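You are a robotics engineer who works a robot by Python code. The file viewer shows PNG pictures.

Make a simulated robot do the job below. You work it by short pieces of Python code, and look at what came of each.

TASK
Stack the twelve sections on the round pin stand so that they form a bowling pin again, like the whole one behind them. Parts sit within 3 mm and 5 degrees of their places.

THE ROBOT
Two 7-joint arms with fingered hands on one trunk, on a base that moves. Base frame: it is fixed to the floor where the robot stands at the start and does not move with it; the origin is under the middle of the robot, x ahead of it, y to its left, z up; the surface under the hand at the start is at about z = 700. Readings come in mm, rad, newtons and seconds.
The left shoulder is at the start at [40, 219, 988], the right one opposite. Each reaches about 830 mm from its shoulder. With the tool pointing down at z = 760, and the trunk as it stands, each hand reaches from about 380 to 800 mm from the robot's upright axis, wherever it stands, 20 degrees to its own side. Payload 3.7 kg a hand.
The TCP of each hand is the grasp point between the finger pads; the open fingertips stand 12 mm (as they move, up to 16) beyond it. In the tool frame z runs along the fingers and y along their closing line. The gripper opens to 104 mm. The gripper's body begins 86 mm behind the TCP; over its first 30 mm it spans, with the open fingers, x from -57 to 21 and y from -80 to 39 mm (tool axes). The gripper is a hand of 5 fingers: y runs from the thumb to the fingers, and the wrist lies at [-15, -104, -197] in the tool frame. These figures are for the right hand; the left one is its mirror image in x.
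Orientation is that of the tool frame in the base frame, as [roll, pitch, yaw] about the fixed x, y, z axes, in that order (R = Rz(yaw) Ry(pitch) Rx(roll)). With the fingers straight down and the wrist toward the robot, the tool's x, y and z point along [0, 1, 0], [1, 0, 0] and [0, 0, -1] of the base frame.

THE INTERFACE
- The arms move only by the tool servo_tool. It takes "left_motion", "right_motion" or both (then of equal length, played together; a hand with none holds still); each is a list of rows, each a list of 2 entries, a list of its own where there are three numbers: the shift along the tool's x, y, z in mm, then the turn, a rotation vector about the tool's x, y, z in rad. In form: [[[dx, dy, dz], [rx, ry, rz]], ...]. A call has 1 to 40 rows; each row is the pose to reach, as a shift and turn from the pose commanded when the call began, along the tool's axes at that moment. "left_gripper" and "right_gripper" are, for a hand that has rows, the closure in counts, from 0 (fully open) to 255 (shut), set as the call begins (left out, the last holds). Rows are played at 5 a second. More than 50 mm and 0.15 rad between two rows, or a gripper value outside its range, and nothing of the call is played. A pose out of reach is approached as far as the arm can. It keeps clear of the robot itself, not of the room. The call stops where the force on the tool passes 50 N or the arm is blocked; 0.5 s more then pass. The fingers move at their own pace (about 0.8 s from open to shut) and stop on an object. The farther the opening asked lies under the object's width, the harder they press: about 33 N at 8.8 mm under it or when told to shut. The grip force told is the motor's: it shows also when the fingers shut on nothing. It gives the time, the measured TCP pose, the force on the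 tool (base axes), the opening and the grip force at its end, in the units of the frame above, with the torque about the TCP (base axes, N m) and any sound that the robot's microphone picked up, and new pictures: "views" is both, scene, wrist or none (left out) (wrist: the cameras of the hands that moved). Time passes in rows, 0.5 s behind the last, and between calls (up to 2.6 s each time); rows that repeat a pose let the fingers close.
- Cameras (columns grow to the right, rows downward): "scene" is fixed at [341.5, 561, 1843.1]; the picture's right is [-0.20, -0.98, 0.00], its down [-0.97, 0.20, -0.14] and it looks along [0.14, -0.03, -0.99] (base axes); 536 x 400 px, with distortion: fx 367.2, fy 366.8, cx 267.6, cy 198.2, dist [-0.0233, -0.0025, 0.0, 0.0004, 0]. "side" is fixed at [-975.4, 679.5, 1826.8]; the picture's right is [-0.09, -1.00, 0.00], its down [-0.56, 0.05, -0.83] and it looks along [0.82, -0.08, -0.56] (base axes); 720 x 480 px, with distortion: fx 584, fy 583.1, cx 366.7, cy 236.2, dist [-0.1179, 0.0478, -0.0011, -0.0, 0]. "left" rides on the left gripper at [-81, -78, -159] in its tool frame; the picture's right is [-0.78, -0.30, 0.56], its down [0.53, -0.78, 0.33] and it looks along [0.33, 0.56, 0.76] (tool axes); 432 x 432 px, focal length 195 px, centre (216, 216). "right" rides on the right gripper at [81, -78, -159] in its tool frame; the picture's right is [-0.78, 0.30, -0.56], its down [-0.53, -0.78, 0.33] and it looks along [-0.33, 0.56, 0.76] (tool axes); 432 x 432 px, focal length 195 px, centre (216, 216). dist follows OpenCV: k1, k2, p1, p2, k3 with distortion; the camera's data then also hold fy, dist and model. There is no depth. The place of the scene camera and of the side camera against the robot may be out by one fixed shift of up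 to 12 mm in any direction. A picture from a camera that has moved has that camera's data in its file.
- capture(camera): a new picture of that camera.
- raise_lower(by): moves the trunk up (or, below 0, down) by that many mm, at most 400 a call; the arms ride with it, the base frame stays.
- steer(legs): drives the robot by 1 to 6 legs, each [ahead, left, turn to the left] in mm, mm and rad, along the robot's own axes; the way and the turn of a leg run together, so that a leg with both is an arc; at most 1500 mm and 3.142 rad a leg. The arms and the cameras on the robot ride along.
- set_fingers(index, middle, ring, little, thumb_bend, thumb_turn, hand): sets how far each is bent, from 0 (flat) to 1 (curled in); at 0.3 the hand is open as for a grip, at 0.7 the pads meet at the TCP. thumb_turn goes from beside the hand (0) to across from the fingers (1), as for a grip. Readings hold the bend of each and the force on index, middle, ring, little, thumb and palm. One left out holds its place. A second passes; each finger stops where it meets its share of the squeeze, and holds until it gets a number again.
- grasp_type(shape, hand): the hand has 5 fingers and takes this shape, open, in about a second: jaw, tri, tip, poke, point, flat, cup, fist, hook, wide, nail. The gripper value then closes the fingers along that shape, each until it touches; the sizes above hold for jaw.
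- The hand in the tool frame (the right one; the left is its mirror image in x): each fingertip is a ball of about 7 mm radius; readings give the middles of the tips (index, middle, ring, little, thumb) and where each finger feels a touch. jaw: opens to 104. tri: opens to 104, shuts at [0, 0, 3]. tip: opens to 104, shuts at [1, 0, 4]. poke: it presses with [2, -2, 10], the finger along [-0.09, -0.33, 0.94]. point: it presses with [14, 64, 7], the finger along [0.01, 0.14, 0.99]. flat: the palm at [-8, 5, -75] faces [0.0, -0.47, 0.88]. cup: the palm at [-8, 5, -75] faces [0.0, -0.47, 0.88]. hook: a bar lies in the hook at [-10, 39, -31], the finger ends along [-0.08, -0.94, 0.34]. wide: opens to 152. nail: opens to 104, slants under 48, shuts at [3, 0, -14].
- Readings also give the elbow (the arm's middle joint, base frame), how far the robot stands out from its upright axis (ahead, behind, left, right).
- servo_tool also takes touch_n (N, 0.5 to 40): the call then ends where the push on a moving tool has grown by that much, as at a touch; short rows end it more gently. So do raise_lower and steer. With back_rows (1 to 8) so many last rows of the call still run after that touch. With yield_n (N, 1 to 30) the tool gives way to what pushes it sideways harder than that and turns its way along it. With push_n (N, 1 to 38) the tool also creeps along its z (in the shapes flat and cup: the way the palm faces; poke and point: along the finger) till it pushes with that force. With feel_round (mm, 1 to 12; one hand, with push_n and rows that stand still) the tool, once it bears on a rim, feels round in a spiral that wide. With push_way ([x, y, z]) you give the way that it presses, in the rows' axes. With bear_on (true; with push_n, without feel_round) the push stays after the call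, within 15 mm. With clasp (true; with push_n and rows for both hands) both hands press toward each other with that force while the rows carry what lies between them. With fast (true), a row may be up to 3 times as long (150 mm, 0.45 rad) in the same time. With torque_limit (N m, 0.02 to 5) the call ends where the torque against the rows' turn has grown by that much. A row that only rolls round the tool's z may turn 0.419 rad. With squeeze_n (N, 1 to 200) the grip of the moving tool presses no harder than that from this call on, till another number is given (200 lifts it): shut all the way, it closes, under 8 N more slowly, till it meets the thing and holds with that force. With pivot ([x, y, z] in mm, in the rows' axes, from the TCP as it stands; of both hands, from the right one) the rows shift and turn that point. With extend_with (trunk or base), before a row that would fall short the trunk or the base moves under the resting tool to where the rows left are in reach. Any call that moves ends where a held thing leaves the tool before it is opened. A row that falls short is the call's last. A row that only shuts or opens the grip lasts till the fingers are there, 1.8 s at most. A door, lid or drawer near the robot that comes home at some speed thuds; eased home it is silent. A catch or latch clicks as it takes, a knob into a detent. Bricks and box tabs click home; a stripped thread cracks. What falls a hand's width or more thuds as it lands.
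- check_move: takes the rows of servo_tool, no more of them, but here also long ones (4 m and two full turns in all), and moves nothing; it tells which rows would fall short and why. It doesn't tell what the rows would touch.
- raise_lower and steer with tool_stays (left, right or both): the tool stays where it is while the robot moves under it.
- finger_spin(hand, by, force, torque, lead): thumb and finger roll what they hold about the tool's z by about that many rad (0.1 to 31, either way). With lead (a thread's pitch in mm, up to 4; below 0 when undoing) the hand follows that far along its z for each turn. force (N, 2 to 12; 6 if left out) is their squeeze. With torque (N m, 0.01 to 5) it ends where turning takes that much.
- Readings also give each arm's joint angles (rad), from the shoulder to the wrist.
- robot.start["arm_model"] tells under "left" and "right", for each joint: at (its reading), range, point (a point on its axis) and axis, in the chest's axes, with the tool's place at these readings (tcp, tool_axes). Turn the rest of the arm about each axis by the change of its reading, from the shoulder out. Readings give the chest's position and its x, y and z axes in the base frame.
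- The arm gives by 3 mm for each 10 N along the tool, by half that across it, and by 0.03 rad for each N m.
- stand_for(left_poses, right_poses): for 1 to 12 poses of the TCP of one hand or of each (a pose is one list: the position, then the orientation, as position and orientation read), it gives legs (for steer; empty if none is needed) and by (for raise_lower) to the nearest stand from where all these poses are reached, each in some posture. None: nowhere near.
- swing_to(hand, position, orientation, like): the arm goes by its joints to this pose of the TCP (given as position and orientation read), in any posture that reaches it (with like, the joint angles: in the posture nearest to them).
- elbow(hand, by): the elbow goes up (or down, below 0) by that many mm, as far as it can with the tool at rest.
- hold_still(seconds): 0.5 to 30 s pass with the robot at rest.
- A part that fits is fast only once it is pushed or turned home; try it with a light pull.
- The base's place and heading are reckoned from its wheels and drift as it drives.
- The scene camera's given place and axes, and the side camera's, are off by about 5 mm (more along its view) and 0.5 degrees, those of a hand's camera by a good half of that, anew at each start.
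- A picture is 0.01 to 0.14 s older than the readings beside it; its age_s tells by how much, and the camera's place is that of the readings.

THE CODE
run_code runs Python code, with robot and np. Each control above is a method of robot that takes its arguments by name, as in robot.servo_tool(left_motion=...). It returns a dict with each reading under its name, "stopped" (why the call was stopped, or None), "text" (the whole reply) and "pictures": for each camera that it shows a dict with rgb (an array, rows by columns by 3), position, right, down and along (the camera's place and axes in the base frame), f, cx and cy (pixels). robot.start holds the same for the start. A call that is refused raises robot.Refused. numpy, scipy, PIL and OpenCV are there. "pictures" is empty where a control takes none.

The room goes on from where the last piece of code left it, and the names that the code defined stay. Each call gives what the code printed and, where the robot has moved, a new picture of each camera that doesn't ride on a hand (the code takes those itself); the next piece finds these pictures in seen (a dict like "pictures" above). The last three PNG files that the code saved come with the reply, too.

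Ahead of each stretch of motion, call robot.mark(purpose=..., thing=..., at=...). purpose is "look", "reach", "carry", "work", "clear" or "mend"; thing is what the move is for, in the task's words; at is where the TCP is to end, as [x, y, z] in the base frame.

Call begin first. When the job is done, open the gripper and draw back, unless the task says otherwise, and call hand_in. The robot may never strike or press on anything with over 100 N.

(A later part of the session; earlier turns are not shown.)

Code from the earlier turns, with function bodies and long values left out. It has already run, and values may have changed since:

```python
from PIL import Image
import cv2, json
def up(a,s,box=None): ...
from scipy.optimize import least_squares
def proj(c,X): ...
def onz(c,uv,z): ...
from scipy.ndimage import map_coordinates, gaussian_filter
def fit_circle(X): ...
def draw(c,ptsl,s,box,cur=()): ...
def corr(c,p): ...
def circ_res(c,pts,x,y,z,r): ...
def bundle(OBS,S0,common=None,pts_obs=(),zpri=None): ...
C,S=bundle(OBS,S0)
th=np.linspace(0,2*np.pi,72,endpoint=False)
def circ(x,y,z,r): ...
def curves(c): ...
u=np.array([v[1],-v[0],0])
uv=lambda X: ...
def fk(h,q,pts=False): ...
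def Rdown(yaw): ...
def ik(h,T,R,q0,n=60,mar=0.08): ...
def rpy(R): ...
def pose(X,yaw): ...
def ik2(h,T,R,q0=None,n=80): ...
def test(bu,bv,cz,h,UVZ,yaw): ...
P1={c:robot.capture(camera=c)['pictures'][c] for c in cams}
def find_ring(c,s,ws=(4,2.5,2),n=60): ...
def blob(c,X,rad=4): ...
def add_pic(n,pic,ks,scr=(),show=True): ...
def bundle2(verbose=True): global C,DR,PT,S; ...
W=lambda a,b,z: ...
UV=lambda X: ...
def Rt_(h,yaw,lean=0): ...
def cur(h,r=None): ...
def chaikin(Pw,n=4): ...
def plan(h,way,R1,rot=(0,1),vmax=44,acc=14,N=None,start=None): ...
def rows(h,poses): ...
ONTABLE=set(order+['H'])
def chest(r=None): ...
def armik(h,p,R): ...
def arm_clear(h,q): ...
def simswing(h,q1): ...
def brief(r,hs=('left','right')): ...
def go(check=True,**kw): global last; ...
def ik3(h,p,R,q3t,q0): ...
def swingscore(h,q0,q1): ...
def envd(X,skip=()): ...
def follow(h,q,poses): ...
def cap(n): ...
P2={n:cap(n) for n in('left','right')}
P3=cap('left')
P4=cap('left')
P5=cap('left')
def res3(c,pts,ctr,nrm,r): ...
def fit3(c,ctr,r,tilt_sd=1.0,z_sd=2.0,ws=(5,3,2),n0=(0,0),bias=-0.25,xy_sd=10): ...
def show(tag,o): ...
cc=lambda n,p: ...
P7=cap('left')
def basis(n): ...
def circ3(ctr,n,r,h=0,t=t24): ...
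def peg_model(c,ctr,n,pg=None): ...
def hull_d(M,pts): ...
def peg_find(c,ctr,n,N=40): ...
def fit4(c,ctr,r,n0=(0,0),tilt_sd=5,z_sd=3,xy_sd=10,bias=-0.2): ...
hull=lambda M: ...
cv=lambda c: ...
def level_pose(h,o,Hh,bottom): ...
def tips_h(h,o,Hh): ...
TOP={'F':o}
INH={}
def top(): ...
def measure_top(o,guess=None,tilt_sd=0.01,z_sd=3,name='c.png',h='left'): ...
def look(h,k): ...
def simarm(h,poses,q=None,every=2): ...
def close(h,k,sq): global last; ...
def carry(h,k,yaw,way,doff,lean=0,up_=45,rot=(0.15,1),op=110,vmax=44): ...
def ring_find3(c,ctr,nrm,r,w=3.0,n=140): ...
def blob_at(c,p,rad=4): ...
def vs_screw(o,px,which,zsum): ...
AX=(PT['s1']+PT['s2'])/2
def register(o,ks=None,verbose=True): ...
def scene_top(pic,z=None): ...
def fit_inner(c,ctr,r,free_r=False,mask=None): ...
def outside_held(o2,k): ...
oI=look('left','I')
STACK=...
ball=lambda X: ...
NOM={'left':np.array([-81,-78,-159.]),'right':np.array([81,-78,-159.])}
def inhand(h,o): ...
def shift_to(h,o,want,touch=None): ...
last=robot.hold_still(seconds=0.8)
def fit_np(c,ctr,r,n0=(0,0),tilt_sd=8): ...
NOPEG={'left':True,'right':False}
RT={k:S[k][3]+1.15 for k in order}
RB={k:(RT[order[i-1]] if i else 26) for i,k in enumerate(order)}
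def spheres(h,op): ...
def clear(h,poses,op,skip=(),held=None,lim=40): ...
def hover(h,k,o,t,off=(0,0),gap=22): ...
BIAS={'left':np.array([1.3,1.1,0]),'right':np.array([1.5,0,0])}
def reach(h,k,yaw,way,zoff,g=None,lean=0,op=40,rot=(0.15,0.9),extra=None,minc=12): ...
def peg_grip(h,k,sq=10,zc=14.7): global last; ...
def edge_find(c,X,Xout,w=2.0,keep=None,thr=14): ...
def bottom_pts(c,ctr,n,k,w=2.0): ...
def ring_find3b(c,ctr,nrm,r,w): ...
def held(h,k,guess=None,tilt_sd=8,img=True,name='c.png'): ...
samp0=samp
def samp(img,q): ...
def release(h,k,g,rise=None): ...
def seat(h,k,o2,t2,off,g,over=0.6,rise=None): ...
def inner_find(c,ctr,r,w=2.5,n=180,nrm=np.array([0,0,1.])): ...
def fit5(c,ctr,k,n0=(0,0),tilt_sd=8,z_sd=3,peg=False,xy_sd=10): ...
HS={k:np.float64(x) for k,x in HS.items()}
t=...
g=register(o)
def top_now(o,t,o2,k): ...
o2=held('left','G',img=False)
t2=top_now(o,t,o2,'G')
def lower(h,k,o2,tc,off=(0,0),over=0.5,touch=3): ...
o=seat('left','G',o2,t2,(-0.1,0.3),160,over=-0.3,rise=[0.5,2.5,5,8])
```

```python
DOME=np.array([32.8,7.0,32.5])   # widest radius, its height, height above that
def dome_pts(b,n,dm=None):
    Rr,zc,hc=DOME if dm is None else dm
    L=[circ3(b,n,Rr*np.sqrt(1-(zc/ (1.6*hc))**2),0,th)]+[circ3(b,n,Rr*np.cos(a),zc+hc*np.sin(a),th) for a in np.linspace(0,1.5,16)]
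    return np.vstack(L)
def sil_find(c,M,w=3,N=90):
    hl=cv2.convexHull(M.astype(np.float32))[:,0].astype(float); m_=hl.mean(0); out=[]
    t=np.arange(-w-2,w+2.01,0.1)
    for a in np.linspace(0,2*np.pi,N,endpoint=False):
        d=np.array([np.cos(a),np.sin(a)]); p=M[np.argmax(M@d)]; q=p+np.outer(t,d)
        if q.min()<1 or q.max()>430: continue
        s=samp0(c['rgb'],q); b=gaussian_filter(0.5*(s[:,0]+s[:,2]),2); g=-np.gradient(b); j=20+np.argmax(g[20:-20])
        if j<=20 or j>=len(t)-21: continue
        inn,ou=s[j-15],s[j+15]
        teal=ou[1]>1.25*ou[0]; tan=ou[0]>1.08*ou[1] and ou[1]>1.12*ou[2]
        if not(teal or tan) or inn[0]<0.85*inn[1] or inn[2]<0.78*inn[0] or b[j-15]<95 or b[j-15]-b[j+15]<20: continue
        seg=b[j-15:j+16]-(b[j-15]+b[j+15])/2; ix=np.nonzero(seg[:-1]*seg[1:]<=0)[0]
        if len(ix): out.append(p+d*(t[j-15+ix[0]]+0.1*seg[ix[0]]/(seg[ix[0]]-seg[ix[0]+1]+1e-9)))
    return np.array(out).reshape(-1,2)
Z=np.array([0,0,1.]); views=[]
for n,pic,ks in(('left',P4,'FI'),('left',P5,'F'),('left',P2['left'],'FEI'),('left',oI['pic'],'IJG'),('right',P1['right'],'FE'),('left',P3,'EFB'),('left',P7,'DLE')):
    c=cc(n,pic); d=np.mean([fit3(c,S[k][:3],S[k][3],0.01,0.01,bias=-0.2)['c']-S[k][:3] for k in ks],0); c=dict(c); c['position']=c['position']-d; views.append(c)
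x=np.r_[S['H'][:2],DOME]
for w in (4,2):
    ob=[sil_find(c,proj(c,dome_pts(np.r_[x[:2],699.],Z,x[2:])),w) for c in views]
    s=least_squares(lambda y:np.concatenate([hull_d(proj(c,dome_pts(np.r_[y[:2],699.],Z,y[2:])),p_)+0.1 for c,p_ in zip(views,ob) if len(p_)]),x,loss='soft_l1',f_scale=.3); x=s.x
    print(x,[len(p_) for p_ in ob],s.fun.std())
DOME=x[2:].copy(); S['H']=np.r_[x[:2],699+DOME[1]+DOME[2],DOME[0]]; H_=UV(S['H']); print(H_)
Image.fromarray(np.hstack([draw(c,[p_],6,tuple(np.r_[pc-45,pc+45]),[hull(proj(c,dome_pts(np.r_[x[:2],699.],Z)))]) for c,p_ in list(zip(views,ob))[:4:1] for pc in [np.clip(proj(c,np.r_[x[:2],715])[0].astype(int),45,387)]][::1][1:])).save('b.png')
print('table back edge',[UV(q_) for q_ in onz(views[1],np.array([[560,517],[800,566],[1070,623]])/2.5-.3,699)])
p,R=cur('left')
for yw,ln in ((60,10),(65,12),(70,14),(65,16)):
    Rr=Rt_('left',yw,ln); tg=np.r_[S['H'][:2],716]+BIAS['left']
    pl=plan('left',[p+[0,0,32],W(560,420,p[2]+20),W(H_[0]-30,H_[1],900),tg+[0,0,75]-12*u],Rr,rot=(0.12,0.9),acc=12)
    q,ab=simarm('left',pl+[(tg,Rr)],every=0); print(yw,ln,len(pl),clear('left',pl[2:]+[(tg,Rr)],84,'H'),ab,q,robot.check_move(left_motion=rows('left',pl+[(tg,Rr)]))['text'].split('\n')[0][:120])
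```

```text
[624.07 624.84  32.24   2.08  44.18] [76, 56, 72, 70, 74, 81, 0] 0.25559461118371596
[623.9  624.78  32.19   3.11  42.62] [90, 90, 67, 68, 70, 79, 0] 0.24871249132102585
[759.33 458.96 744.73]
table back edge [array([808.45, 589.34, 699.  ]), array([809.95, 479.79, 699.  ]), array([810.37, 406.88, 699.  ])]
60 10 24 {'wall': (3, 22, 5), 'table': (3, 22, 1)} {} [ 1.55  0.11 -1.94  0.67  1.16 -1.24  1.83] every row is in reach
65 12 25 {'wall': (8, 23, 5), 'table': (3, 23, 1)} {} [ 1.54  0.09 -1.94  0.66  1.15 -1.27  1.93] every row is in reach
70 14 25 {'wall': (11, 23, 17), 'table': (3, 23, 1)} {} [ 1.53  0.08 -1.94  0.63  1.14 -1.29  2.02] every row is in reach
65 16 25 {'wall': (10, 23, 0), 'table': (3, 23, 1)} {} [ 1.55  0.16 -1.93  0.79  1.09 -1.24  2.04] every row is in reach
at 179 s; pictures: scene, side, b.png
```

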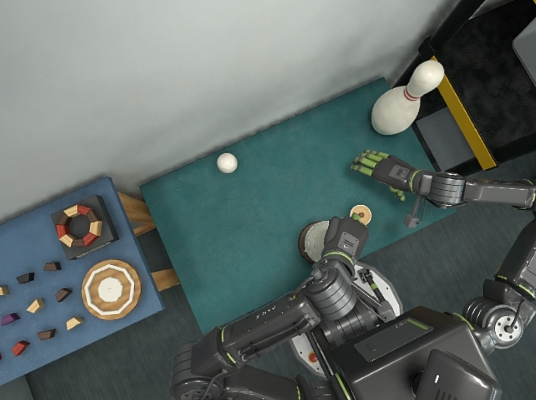

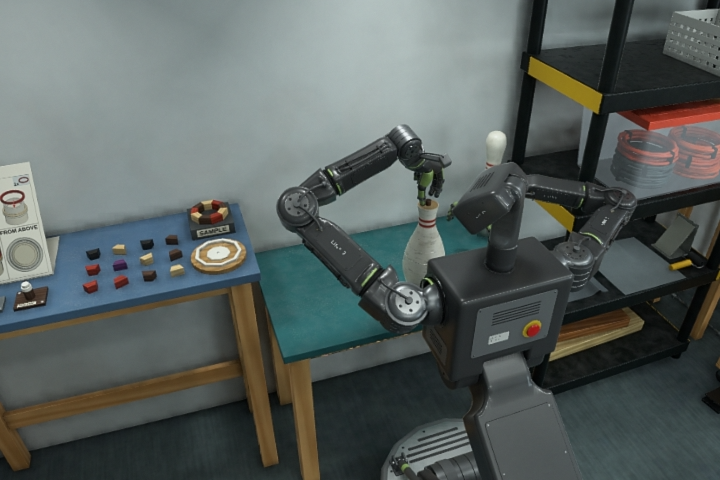

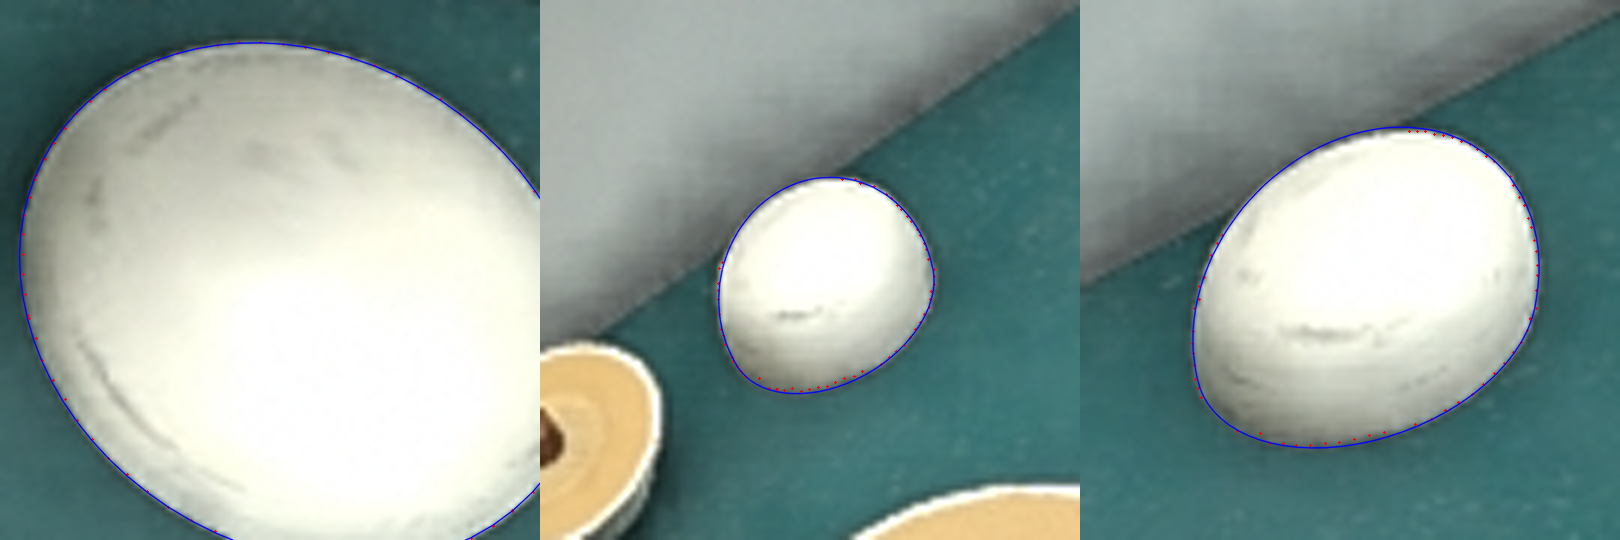

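```python
robot.mark(purpose='reach',thing='section 11 (right hand), cap (left hand)',at=(S['D'][:3]+[0,0,15]).round().tolist())
last=robot.grasp_type(shape='tri',hand='right'); print(last['right_fingertips'])
NOPEG['right']=False; oD=look('right','D')
RH=Rt_('left',68,13); p,R=cur('left'); tgH=np.r_[S['H'][:2],716]+BIAS['left']
pl=plan('left',[p+[0,0,32],W(560,420,p[2]+20),W(H_[0]-30,H_[1],900),tgH+[0,0,78]-12*u],RH,rot=(0.12,0.9),acc=12)
RD=Rt_('right',35); tg=oD['c']+[0,0,25]
pr=plan('right',[W(450,138,820),tg+[0,0,30],tg],RD,N=len(pl))
print(len(pl),len(pr),clear('left',pl[2:],84),simarm('left',pl,every=0),clear('right',pr[:6],104,'D'),clear('right',pr[6:],40,'D'),simarm('right',pr,every=0))
go(left=pl,right=pr,left_gripper=45,right_gripper=160); print(last['left_fingertips'],last['right_fingertips'])
o=held('right','D',oD['c'])
```

```text
[[9.9, 59.7, 2.8], [-9.4, 59.1, 3.2], [-25.5, -6.7, -52.2], [-36.1, -9.7, -54.8], [2.4, -60.8, 0.9]]
D ctr [380.75 251.7  729.08] tilt [0. 0.] n 140 rms 0.09 sd [0.07 0.07 0.39 0.01 0.01]
   vs map [ 2.45 -0.39 -0.96]
25 25 {'wall': (23, 22, 5), 'H': (38, 22, 1)} (array([ 1.69,  0.17, -1.91,  0.83,  1.19, -1.42,  1.99]), {}) {} {} (array([ 1.48,  1.04, -1.62,  2.38, -2.18,  1.07, -2.26]), {'shelf': 49})
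t 185.7 stopped None chest [-18.4, 286.4, 987.2]
left uvz [749.9 458.5 794.4] F [0.2, 0.4, -0.2] M [0.0, 0.0, 0.04] open 84.7 gripF 0.1 [0.1, 0.0, 0.0, 0.0, 0.1, 0.0] 
   q [1.693, 0.159, -1.904, 0.826, 1.185, -1.421, 1.988] elb [ 407.  539. 1020.]
right uvz [433.6 155.5 753.9] F [-0.1, 0.1, -0.5] M [-0.02, 0.02, 0.01] open 37.1 gripF 0.0 [0.1, 0.0, 0.1, 0.0, 0.0, 0.0] 
   q [1.457, 1.044, -1.595, 2.382, -2.182, 1.072, -2.265] elb [ 271. -196.  968.]
  > left joints allow a turn about the tool's z of: [1.396, -0.349]
  > right joints allow a turn about the tool's z of: [5.585, -0.349]
[[-8.6, 49.1, 4.0], [9.0, 49.0, 3.9], [24.4, -6.6, -54.9], [35.8, -8.1, -61.4], [-0.6, -51.1, 2.3]] [[8.5, 26.1, 3.8], [-9.9, 26.7, 3.2], [-25.0, -6.5, -54.4], [-36.9, -8.0, -61.9], [0.6, -28.7, 2.7]]
D ctr [381.77 251.72 728.61] tilt [-0.67  0.17] n 170 rms 0.17 sd [0.16 0.07 0.32 0.21 0.33]
   bottom pts 41 0.16 peg 40 in hand [-0.45  0.38 26.78] tilt in hand [ 0.73 -0.35] bottom [382.13 251.63 697.41]
at 186 s; pictures: scene, side, c.png
```

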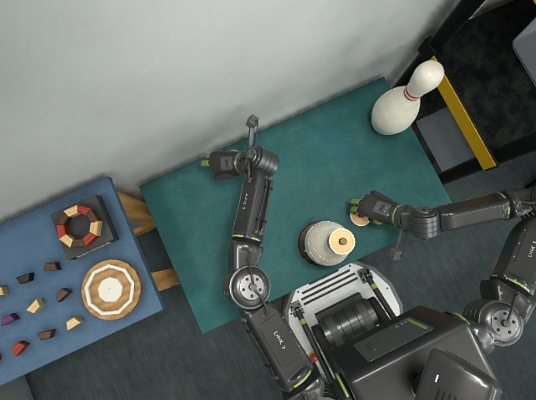

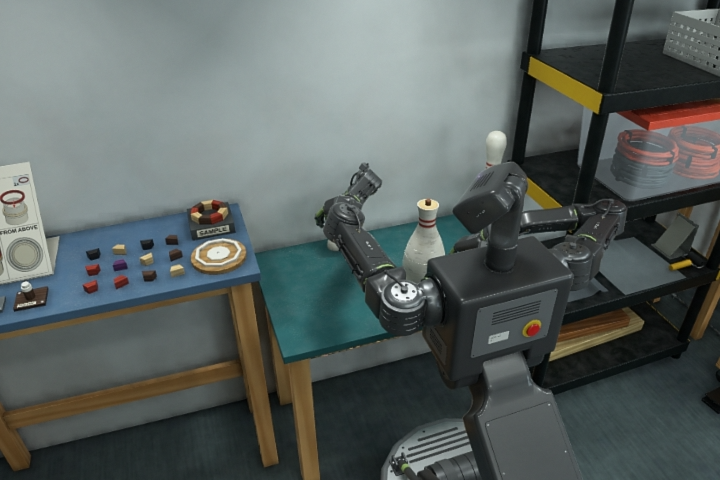

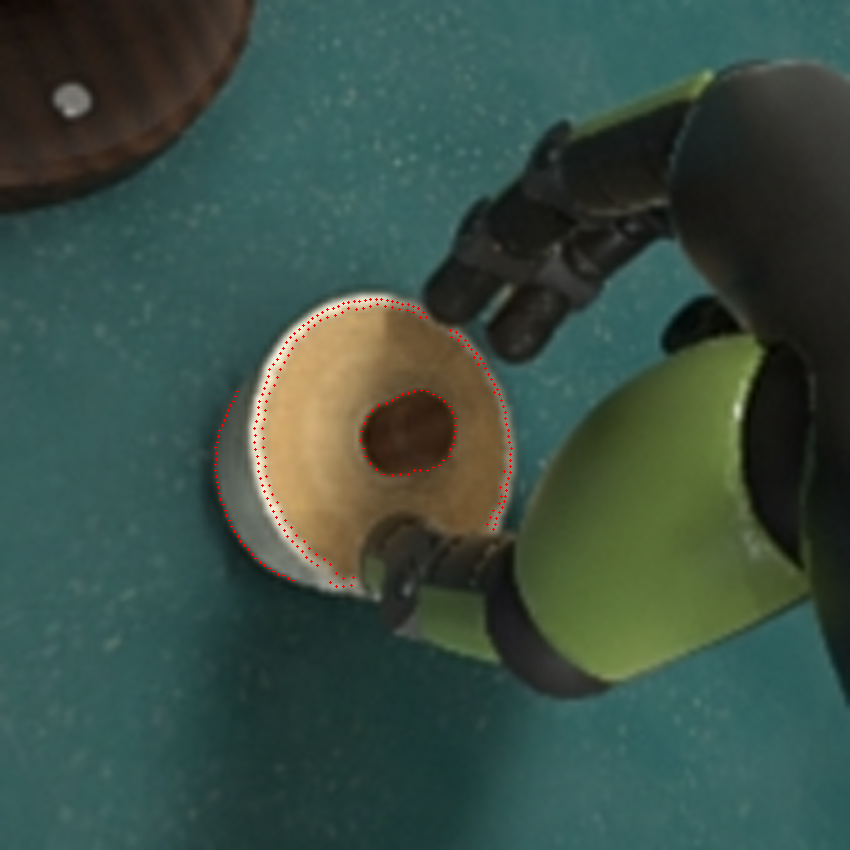

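```python
print(HS,RB,RT,INH,NOPEG,NOM)
print(cur('right'),cur('left'))
```

```text
{'F': np.float64(29.761150530911777), 'A': np.float64(30.383736073762407), 'E': np.float64(31.74484851611146), 'C': np.float64(31.822445054810828), 'B': np.float64(31.806598847916234), 'I': np.float64(31.36629654345245), 'L': np.float64(29.4), 'K': np.float64(30.2), 'J': np.float64(31.1), 'G': np.float64(31.6), 'D': np.float64(31.2)} {'F': 26, 'A': np.float64(40.81919542697527), 'E': np.float64(51.12665771181494), 'C': np.float64(58.8747265365144), 'B': np.float64(60.83129339438613), 'I': np.float64(56.636666658345064), 'L': np.float64(47.39778429218166), 'K': np.float64(35.408005982113735), 'J': np.float64(24.251167379092458), 'G': np.float64(23.99079741868989), 'D': np.float64(29.098836580565987)} {'F': np.float64(40.81919542697527), 'A': np.float64(51.12665771181494), 'E': np.float64(58.8747265365144), 'C': np.float64(60.83129339438613), 'B': np.float64(56.636666658345064), 'I': np.float64(47.39778429218166), 'L': np.float64(35.408005982113735), 'K': np.float64(24.251167379092458), 'J': np.float64(23.99079741868989), 'G': np.float64(29.098836580565987), 'D': np.float64(32.85942755758614)} {'right': (array([-0.45,  0.38, 26.78]), array([ 0.01, -0.01, -1.  ])), 'left': (array([ 0.68, -0.88, 14.74]), array([-0.  ,  0.02, -1.  ]))} {'left': True, 'right': False} {'left': array([ -81.,  -78., -159.]), 'right': array([  81.,  -78., -159.])}
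(array([380.1, 252.3, 753.9]), array([[-0.75,  0.66, -0.  ],
       [ 0.66,  0.75,  0.  ],
       [ 0.  , -0.  , -1.  ]])) (array([614.8, 622.1, 794.4]), array([[-0.96,  0.14,  0.23],
       [ 0.14,  0.99, -0.03],
       [-0.23,  0.  , -0.97]]))
at 186 s; pictures: none, as the robot has not moved
```

```python
robot.mark(purpose='reach',thing='section 11',at=[381,252,744])
o=peg_grip('right','D',sq=9,zc=15.2)
scene_top(seen['scene'],z=1031.5)
```

```text
D ctr [381.76 251.72 728.64] tilt [-0.65  0.18] n 169 rms 0.17 sd [0.17 0.07 0.32 0.21 0.33]
   bottom pts 41 0.16 peg 40 in hand [-0.44  0.38 26.75] tilt in hand [ 0.72 -0.33] bottom [382.11 251.62 697.44]
t 186.7 stopped None chest [-18.4, 286.4, 987.2]
right uvz [436.2 156.2 741.9] F [0.2, 0.6, 1.5] M [0.02, 0.02, -0.01] open 27.3 gripF 0.1 [0.0, 0.1, 0.0, 0.0, 1.1, 0.1] 
   q [1.424, 1.035, -1.609, 2.367, -2.227, 1.054, -2.258] elb [ 272. -197.  963.]
  > right joints allow a turn about the tool's z of: [5.585, -0.349]
D ctr [382.12 253.79 727.89] tilt [-0.77  0.46] n 127 rms 0.18 sd [0.22 0.1  0.47 0.22 0.42]
   bottom pts 41 0.1 peg 0 in hand [-0.37 -0.24 13.8 ] tilt in hand [ 1.  -0.2] bottom [382.54 253.54 696.7 ]
t 188.9 stopped None chest [-18.4, 286.4, 987.2]
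right uvz [434.7 156.6 743. ] F [0.0, 0.4, 0.2] M [0.01, 0.01, 0.0] open 6.9 gripF 9.1 [6.4, 4.5, 0.0, 0.1, 8.4, 0.0] 
   q [1.424, 1.035, -1.609, 2.37, -2.227, 1.056, -2.257] elb [ 272. -197.  963.]
  > right joints allow a turn about the tool's z of: [5.585, -0.349]
[[9.1, 11.8, 4.4], [-9.1, 11.4, 4.0], [-24.6, -5.9, -64.4], [-36.0, -7.4, -69.1], [-0.3, -10.8, 3.3]]
D ctr [382.5  254.99 728.72] tilt [-0.76  0.21] n 128 rms 0.17 sd [0.22 0.08 0.49 0.24 0.45]
   bottom pts 41 0.11 peg 0 in hand [-0.45  2.35 13.37] tilt in hand [ 0.82 -0.38] bottom [382.91 254.87 697.52]
scene: top G off axis [-0.57 -0.11] 107 0.16
at 189 s; pictures: scene, side, b.png, c.png
```

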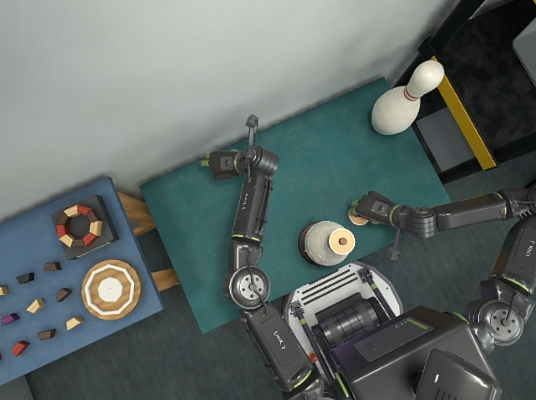

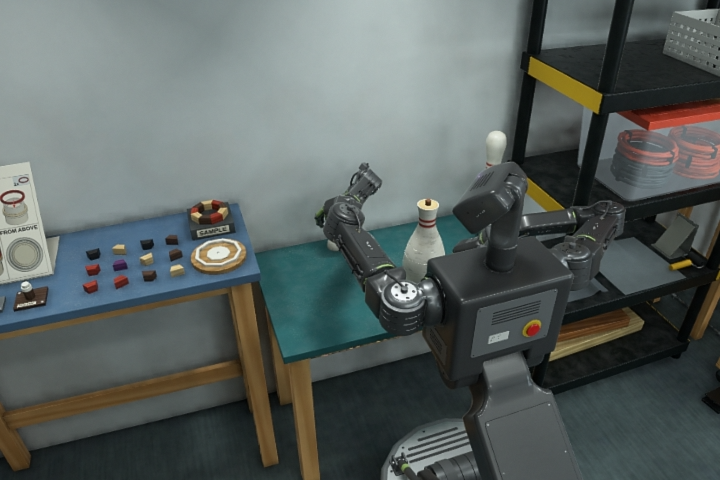

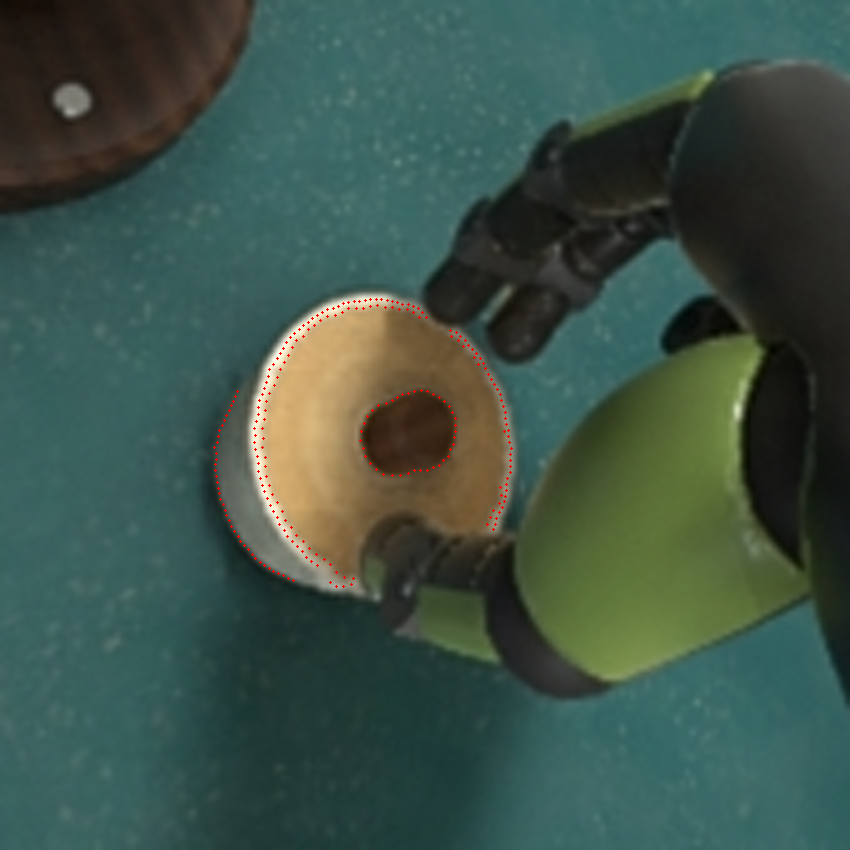

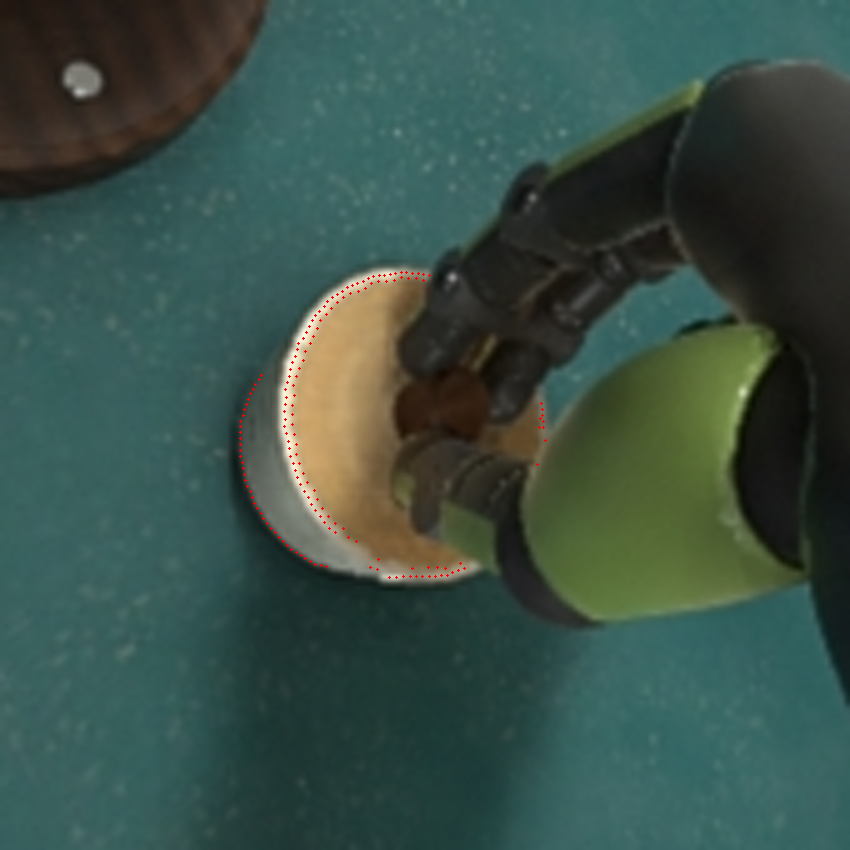

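```python
h='right';k='D'
p,R=cur(h); T=UV(top()['c']); dz=p[2]-(p+R@INH[h][0])[2]+HS[k]
print(T,dz)
stop=W(T[0]+48,T[1]-20,T[2]+40+dz)
ONTABLE.discard('D')
for wy in ([p+[0,0,60],W(450,165,1000),W(455,200,UV(stop)[2]+12)],[p+[0,0,130],W(455,175,UV(stop)[2]+15)],[W(440,160,UV(stop)[2]+15)]):
    pl=plan(h,wy+[stop],Rt_(h,35),rot=(0.15,1),vmax=40)
    print(len(pl),clear(h,pl[2:],20,held=33),simarm(h,pl,every=0)[1])
    print(np.array([UV(x[0]) for x in pl]).round().tolist())
    print(robot.check_move(right_motion=rows(h,pl))['text'][:300])
ONTABLE.add('D')
```

```text
[ 408.95  304.24 1030.9 ] 44.57306750426092
15 {'stack': (24, 12, 'held')} {'shelf': 29}
[[435.0, 157.0, 751.0], [435.0, 157.0, 771.0], [436.0, 157.0, 803.0], [438.0, 158.0, 840.0], [441.0, 160.0, 878.0], [443.0, 161.0, 915.0], [446.0, 164.0, 952.0], [449.0, 168.0, 989.0], [451.0, 174.0, 1026.0], [452.0, 182.0, 1063.0], [454.0, 196.0, 1097.0], [455.0, 225.0, 1120.0], [456.0, 257.0, 1119.0], [457.0, 277.0, 1117.0], [457.0, 284.0, 1115.0]]
every row is in reach
right fingertips at the last pose, as now bent (base frame): [[373.0, 398.0, 1111.0], [386.0, 385.0, 1111.0], [386.0, 362.0, 1179.0], [394.0, 354.0, 1184.0], [364.0, 375.0, 1112.0]]
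15 {'stack': (24, 12, 'held')} {'shelf': 31}
[[435.0, 157.0, 751.0], [435.0, 157.0, 772.0], [435.0, 157.0, 805.0], [435.0, 157.0, 843.0], [437.0, 159.0, 881.0], [439.0, 160.0, 918.0], [441.0, 163.0, 956.0], [444.0, 165.0, 994.0], [447.0, 169.0, 1032.0], [450.0, 176.0, 1069.0], [453.0, 191.0, 1104.0], [456.0, 223.0, 1121.0], [456.0, 256.0, 1119.0], [457.0, 276.0, 1117.0], [457.0, 284.0, 1115.0]]
every row is in reach
right fingertips at the last pose, as now bent (base frame): [[373.0, 398.0, 1111.0], [386.0, 385.0, 1111.0], [386.0, 362.0, 1179.0], [394.0, 354.0, 1184.0], [364.0, 375.0, 1112.0]]
15 {'stack': (24, 12, 'held')} {'shelf': 34}
[[435.0, 157.0, 751.0], [435.0, 157.0, 772.0], [436.0, 157.0, 805.0], [436.0, 157.0, 844.0], [437.0, 158.0, 882.0], [437.0, 159.0, 920.0], [438.0, 160.0, 958.0], [439.0, 162.0, 996.0], [440.0, 166.0, 1034.0], [441.0, 173.0, 1072.0], [444.0, 189.0, 1106.0], [449.0, 223.0, 1121.0], [453.0, 256.0, 1119.0], [456.0, 276.0, 1116.0], [457.0, 284.0, 1115.0]]
every row is in reach
right fingertips at the last pose, as now bent (base frame): [[373.0, 398.0, 1111.0], [386.0, 385.0, 1111.0], [386.0, 362.0, 1179.0], [394.0, 354.0, 1184.0], [364.0, 375.0, 1112.0]]
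at 189 s; pictures: scene, side
```

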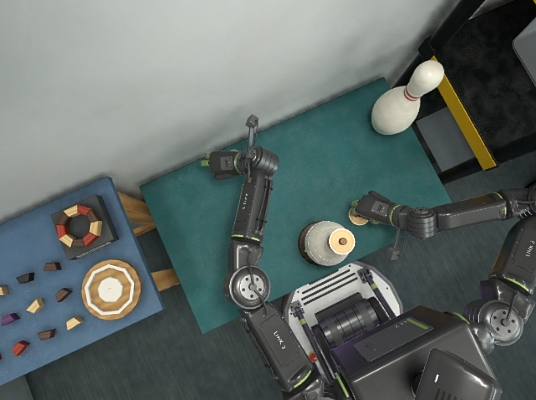

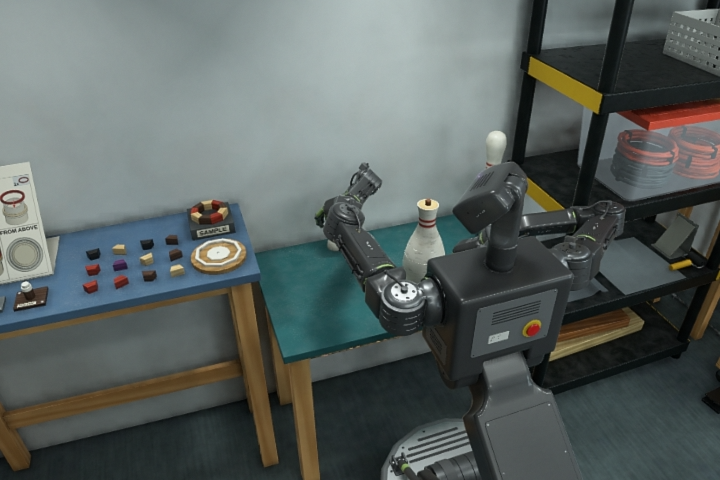

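```python
o,t=carry('right','D',35,lambda p,s:[p+[0,0,130],W(455,175,s[2]+15)],(48,-20),op=20,vmax=38,up_=40)
```

```text
15 {'stack': (24, 12, 'held')} {'shelf': 31}
t 192.5 stopped None chest [-19.0, 287.3, 985.9]
right uvz [ 456.   285.  1114.4] F [0.2, -0.1, -1.5] M [0.01, -0.03, -0.02] open 7.0 gripF 9.2 [6.4, 4.8, 0.0, 0.0, 8.8, 0.0] 
   q [2.217, 0.403, -1.279, 1.59, -1.361, 1.569, -2.412] elb [ 331.  -39. 1172.]
  > right joints allow a turn about the tool's z of: [1.92, -0.524]
[[9.1, 11.8, 4.4], [-9.1, 11.4, 4.0], [-25.5, -3.7, -65.9], [-37.5, -6.5, -70.3], [-0.3, -10.8, 3.3]]
D ctr [ 372.83  385.33 1102.31] tilt [-0.84  0.36] n 123 rms 0.15 sd [0.21 0.07 0.46 0.23 0.38]
   bottom pts 44 0.08 peg 0 in hand [-0.21  3.15 13.07] tilt in hand [ 0.64 -0.32] bottom [ 373.28  385.14 1071.11]
top G ctr [ 319.14  389.61 1030.25] tilt [0. 0.] n 140 rms 0.12 sd [0.11 0.06 0.39 0.01 0.01]
   peg 40 0.12 vs stored [-1.49 -1.22 -0.65]
at 193 s; pictures: scene, side, b.png
```

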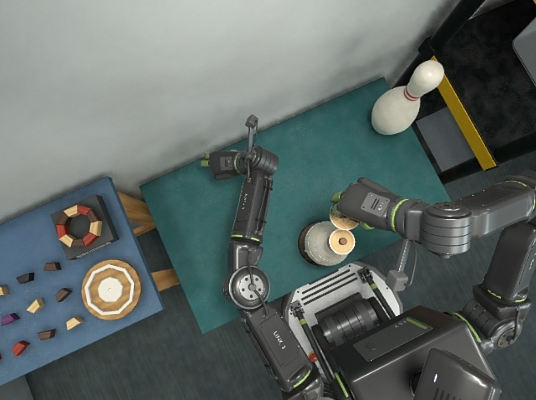

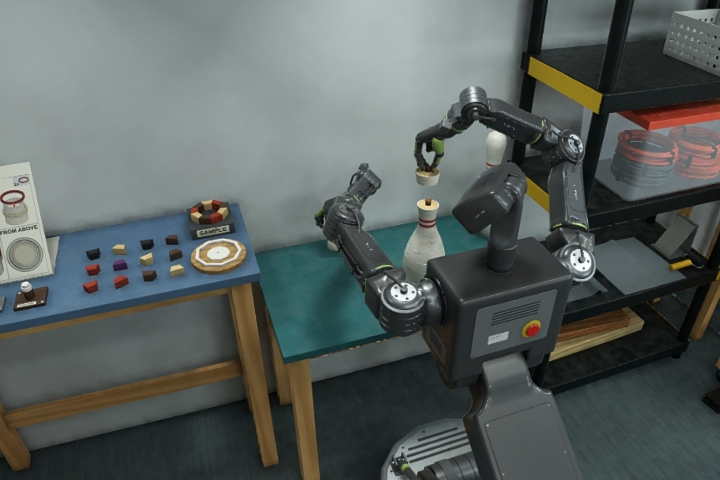

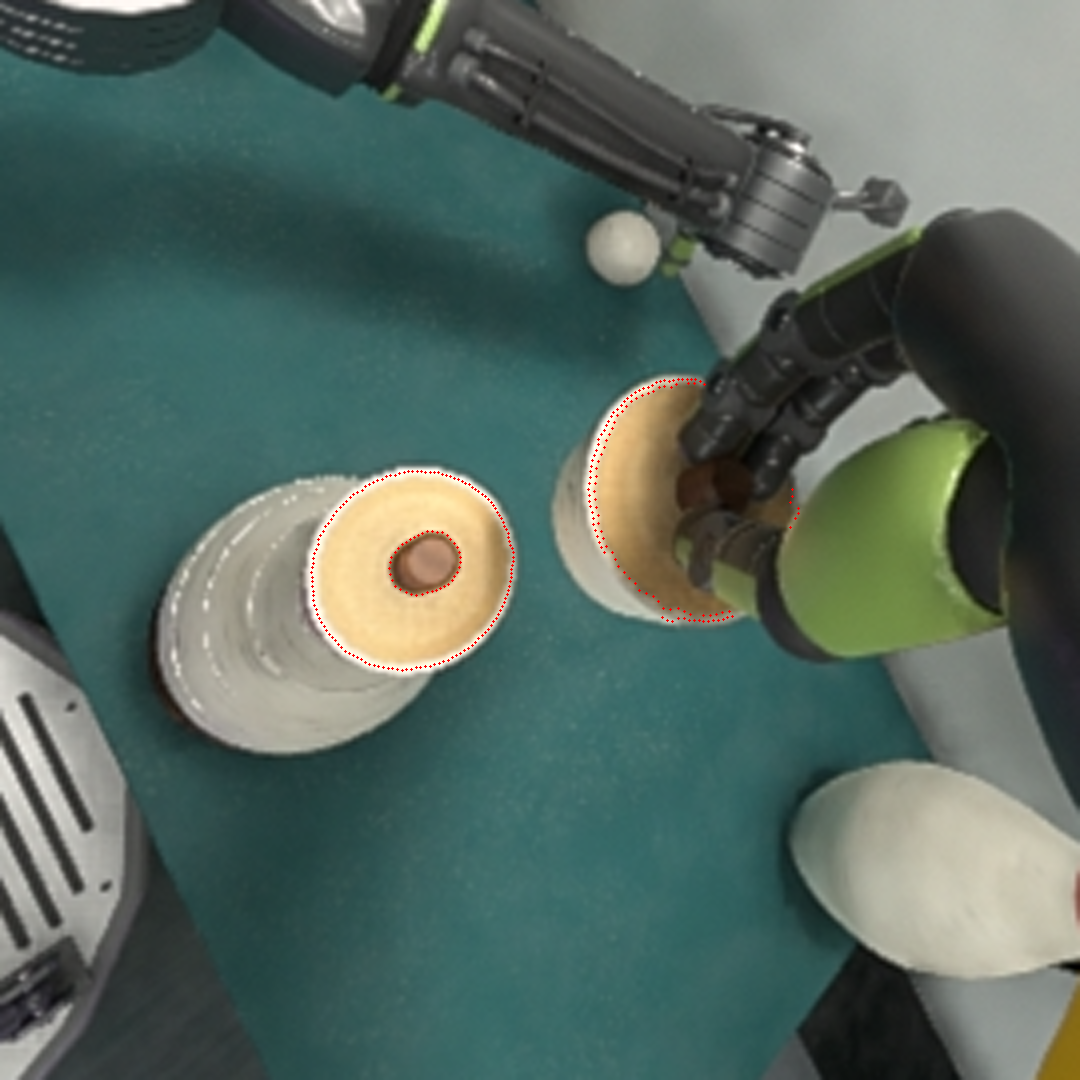

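```python
o2,t2=hover('right','D',o,t); print(t2, o2['b'])
```

```text
t 194.2 stopped None chest [-19.1, 287.3, 985.9]
right uvz [ 405.6  300.8 1095.2] F [0.1, 0.7, -1.4] M [-0.03, 0.03, 0.0] open 7.0 gripF 8.8 [6.4, 4.7, 0.0, 0.0, 8.8, 0.1] 
   q [2.234, 0.403, -1.25, 1.761, -1.333, 1.56, -2.225] elb [ 329.  -39. 1176.]
  > right joints allow a turn about the tool's z of: [1.92, -0.698]
D ctr [ 320.08  389.89 1083.86] tilt [-0.04 -0.03] n 127 rms 0.15 sd [0.19 0.08 0.4  0.23 0.42]
   bottom pts 41 0.11 peg 0 in hand [-0.46  2.56 13.75] tilt in hand [ 0.52 -0.31] bottom [ 320.1   389.91 1052.66]
no landmarks
no landmarks
top by tan edge [ 320.38  389.84 1030.25] 55 0.28  held bottom - top [-0.27  0.07 22.41]
{'c': array([ 320.38,  389.84, 1030.25])} [ 320.1   389.91 1052.66]
at 194 s; pictures: scene, side, c.png
```

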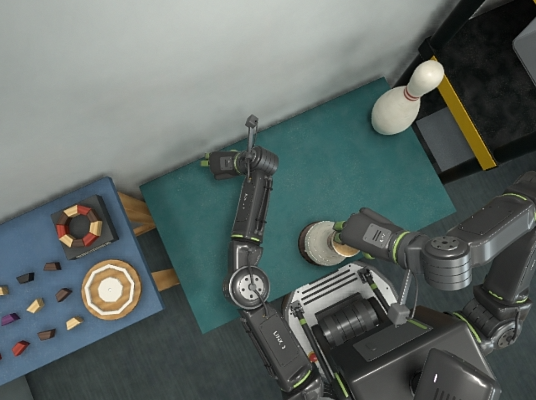

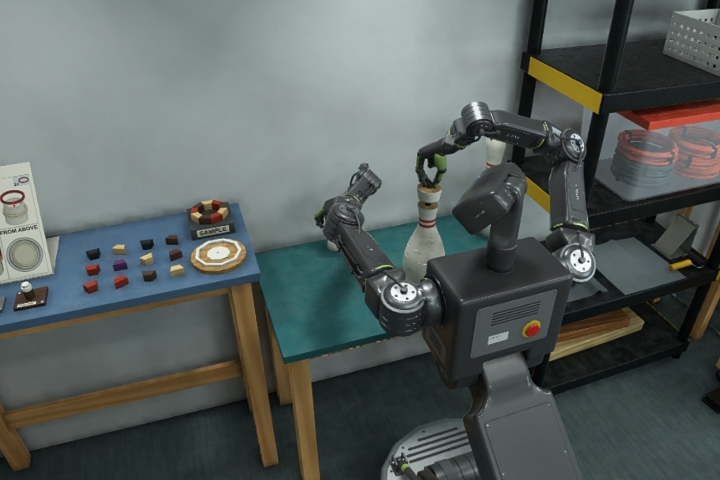

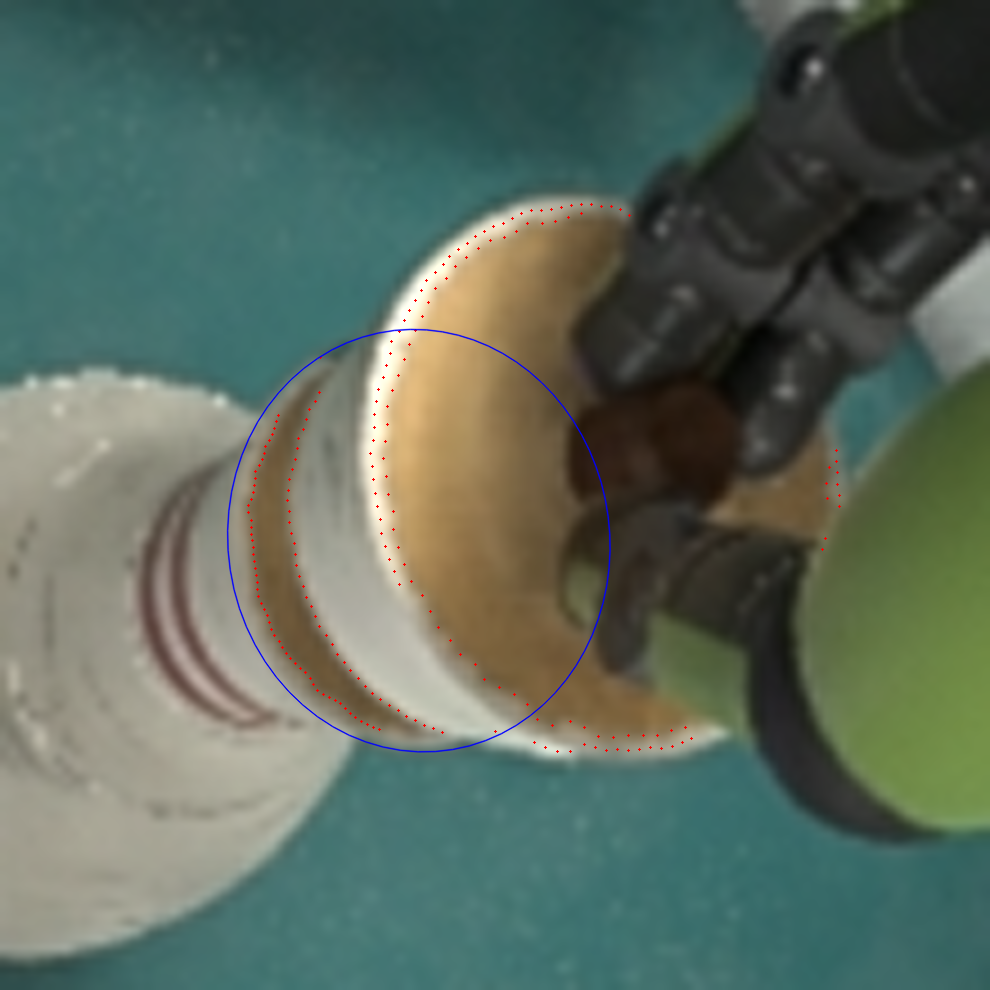

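```python
oD=seat('right','D',o2,t2,(-0.15,0),160,over=-0.3,rise=[0.5,2.5,5,8])
```

```text
t 196.0 stopped None chest [-19.1, 287.4, 985.9]
right uvz [ 406.6  301.3 1074.3] F [0.0, 0.0, -0.2] M [-0.01, -0.03, 0.02] open 7.4 gripF 9.0 [7.0, 4.0, 0.0, 0.0, 9.0, 0.1] 
   q [2.201, 0.422, -1.264, 1.831, -1.363, 1.531, -2.19] elb [ 328.  -45. 1167.]
  > right joints allow a turn about the tool's z of: [2.094, -0.698]
asked 22.1 went 20.9
by camera pose 23.0
t 198.0 stopped None chest [-19.2, 287.4, 985.9]
right uvz [ 405.7  301.5 1082.4] F [0.2, -0.9, -0.9] M [0.03, -0.02, 0.0] open 40.6 gripF 0.0 [0.0, 0.0, 0.0, 0.1, 0.1, 0.0] 
   q [2.211, 0.414, -1.257, 1.803, -1.353, 1.543, -2.204] elb [ 328.  -44. 1170.]
  > right joints allow a turn about the tool's z of: [2.094, -0.698]
[[9.0, 26.0, 4.4], [-9.3, 26.7, 3.2], [-25.1, -7.3, -56.8], [-37.5, -8.2, -61.5], [0.5, -28.5, 1.8]]
placed D ctr [ 319.29  387.88 1060.6 ] tilt [-0.21 -0.3 ] n 90 rms 0.31 sd [0.39 0.11 0.65 0.46 0.49]
on top: delta [-1.09 -1.97 30.35] H 31.2
no landmarks
at 198 s; pictures: scene, side, b.png, c.png
```

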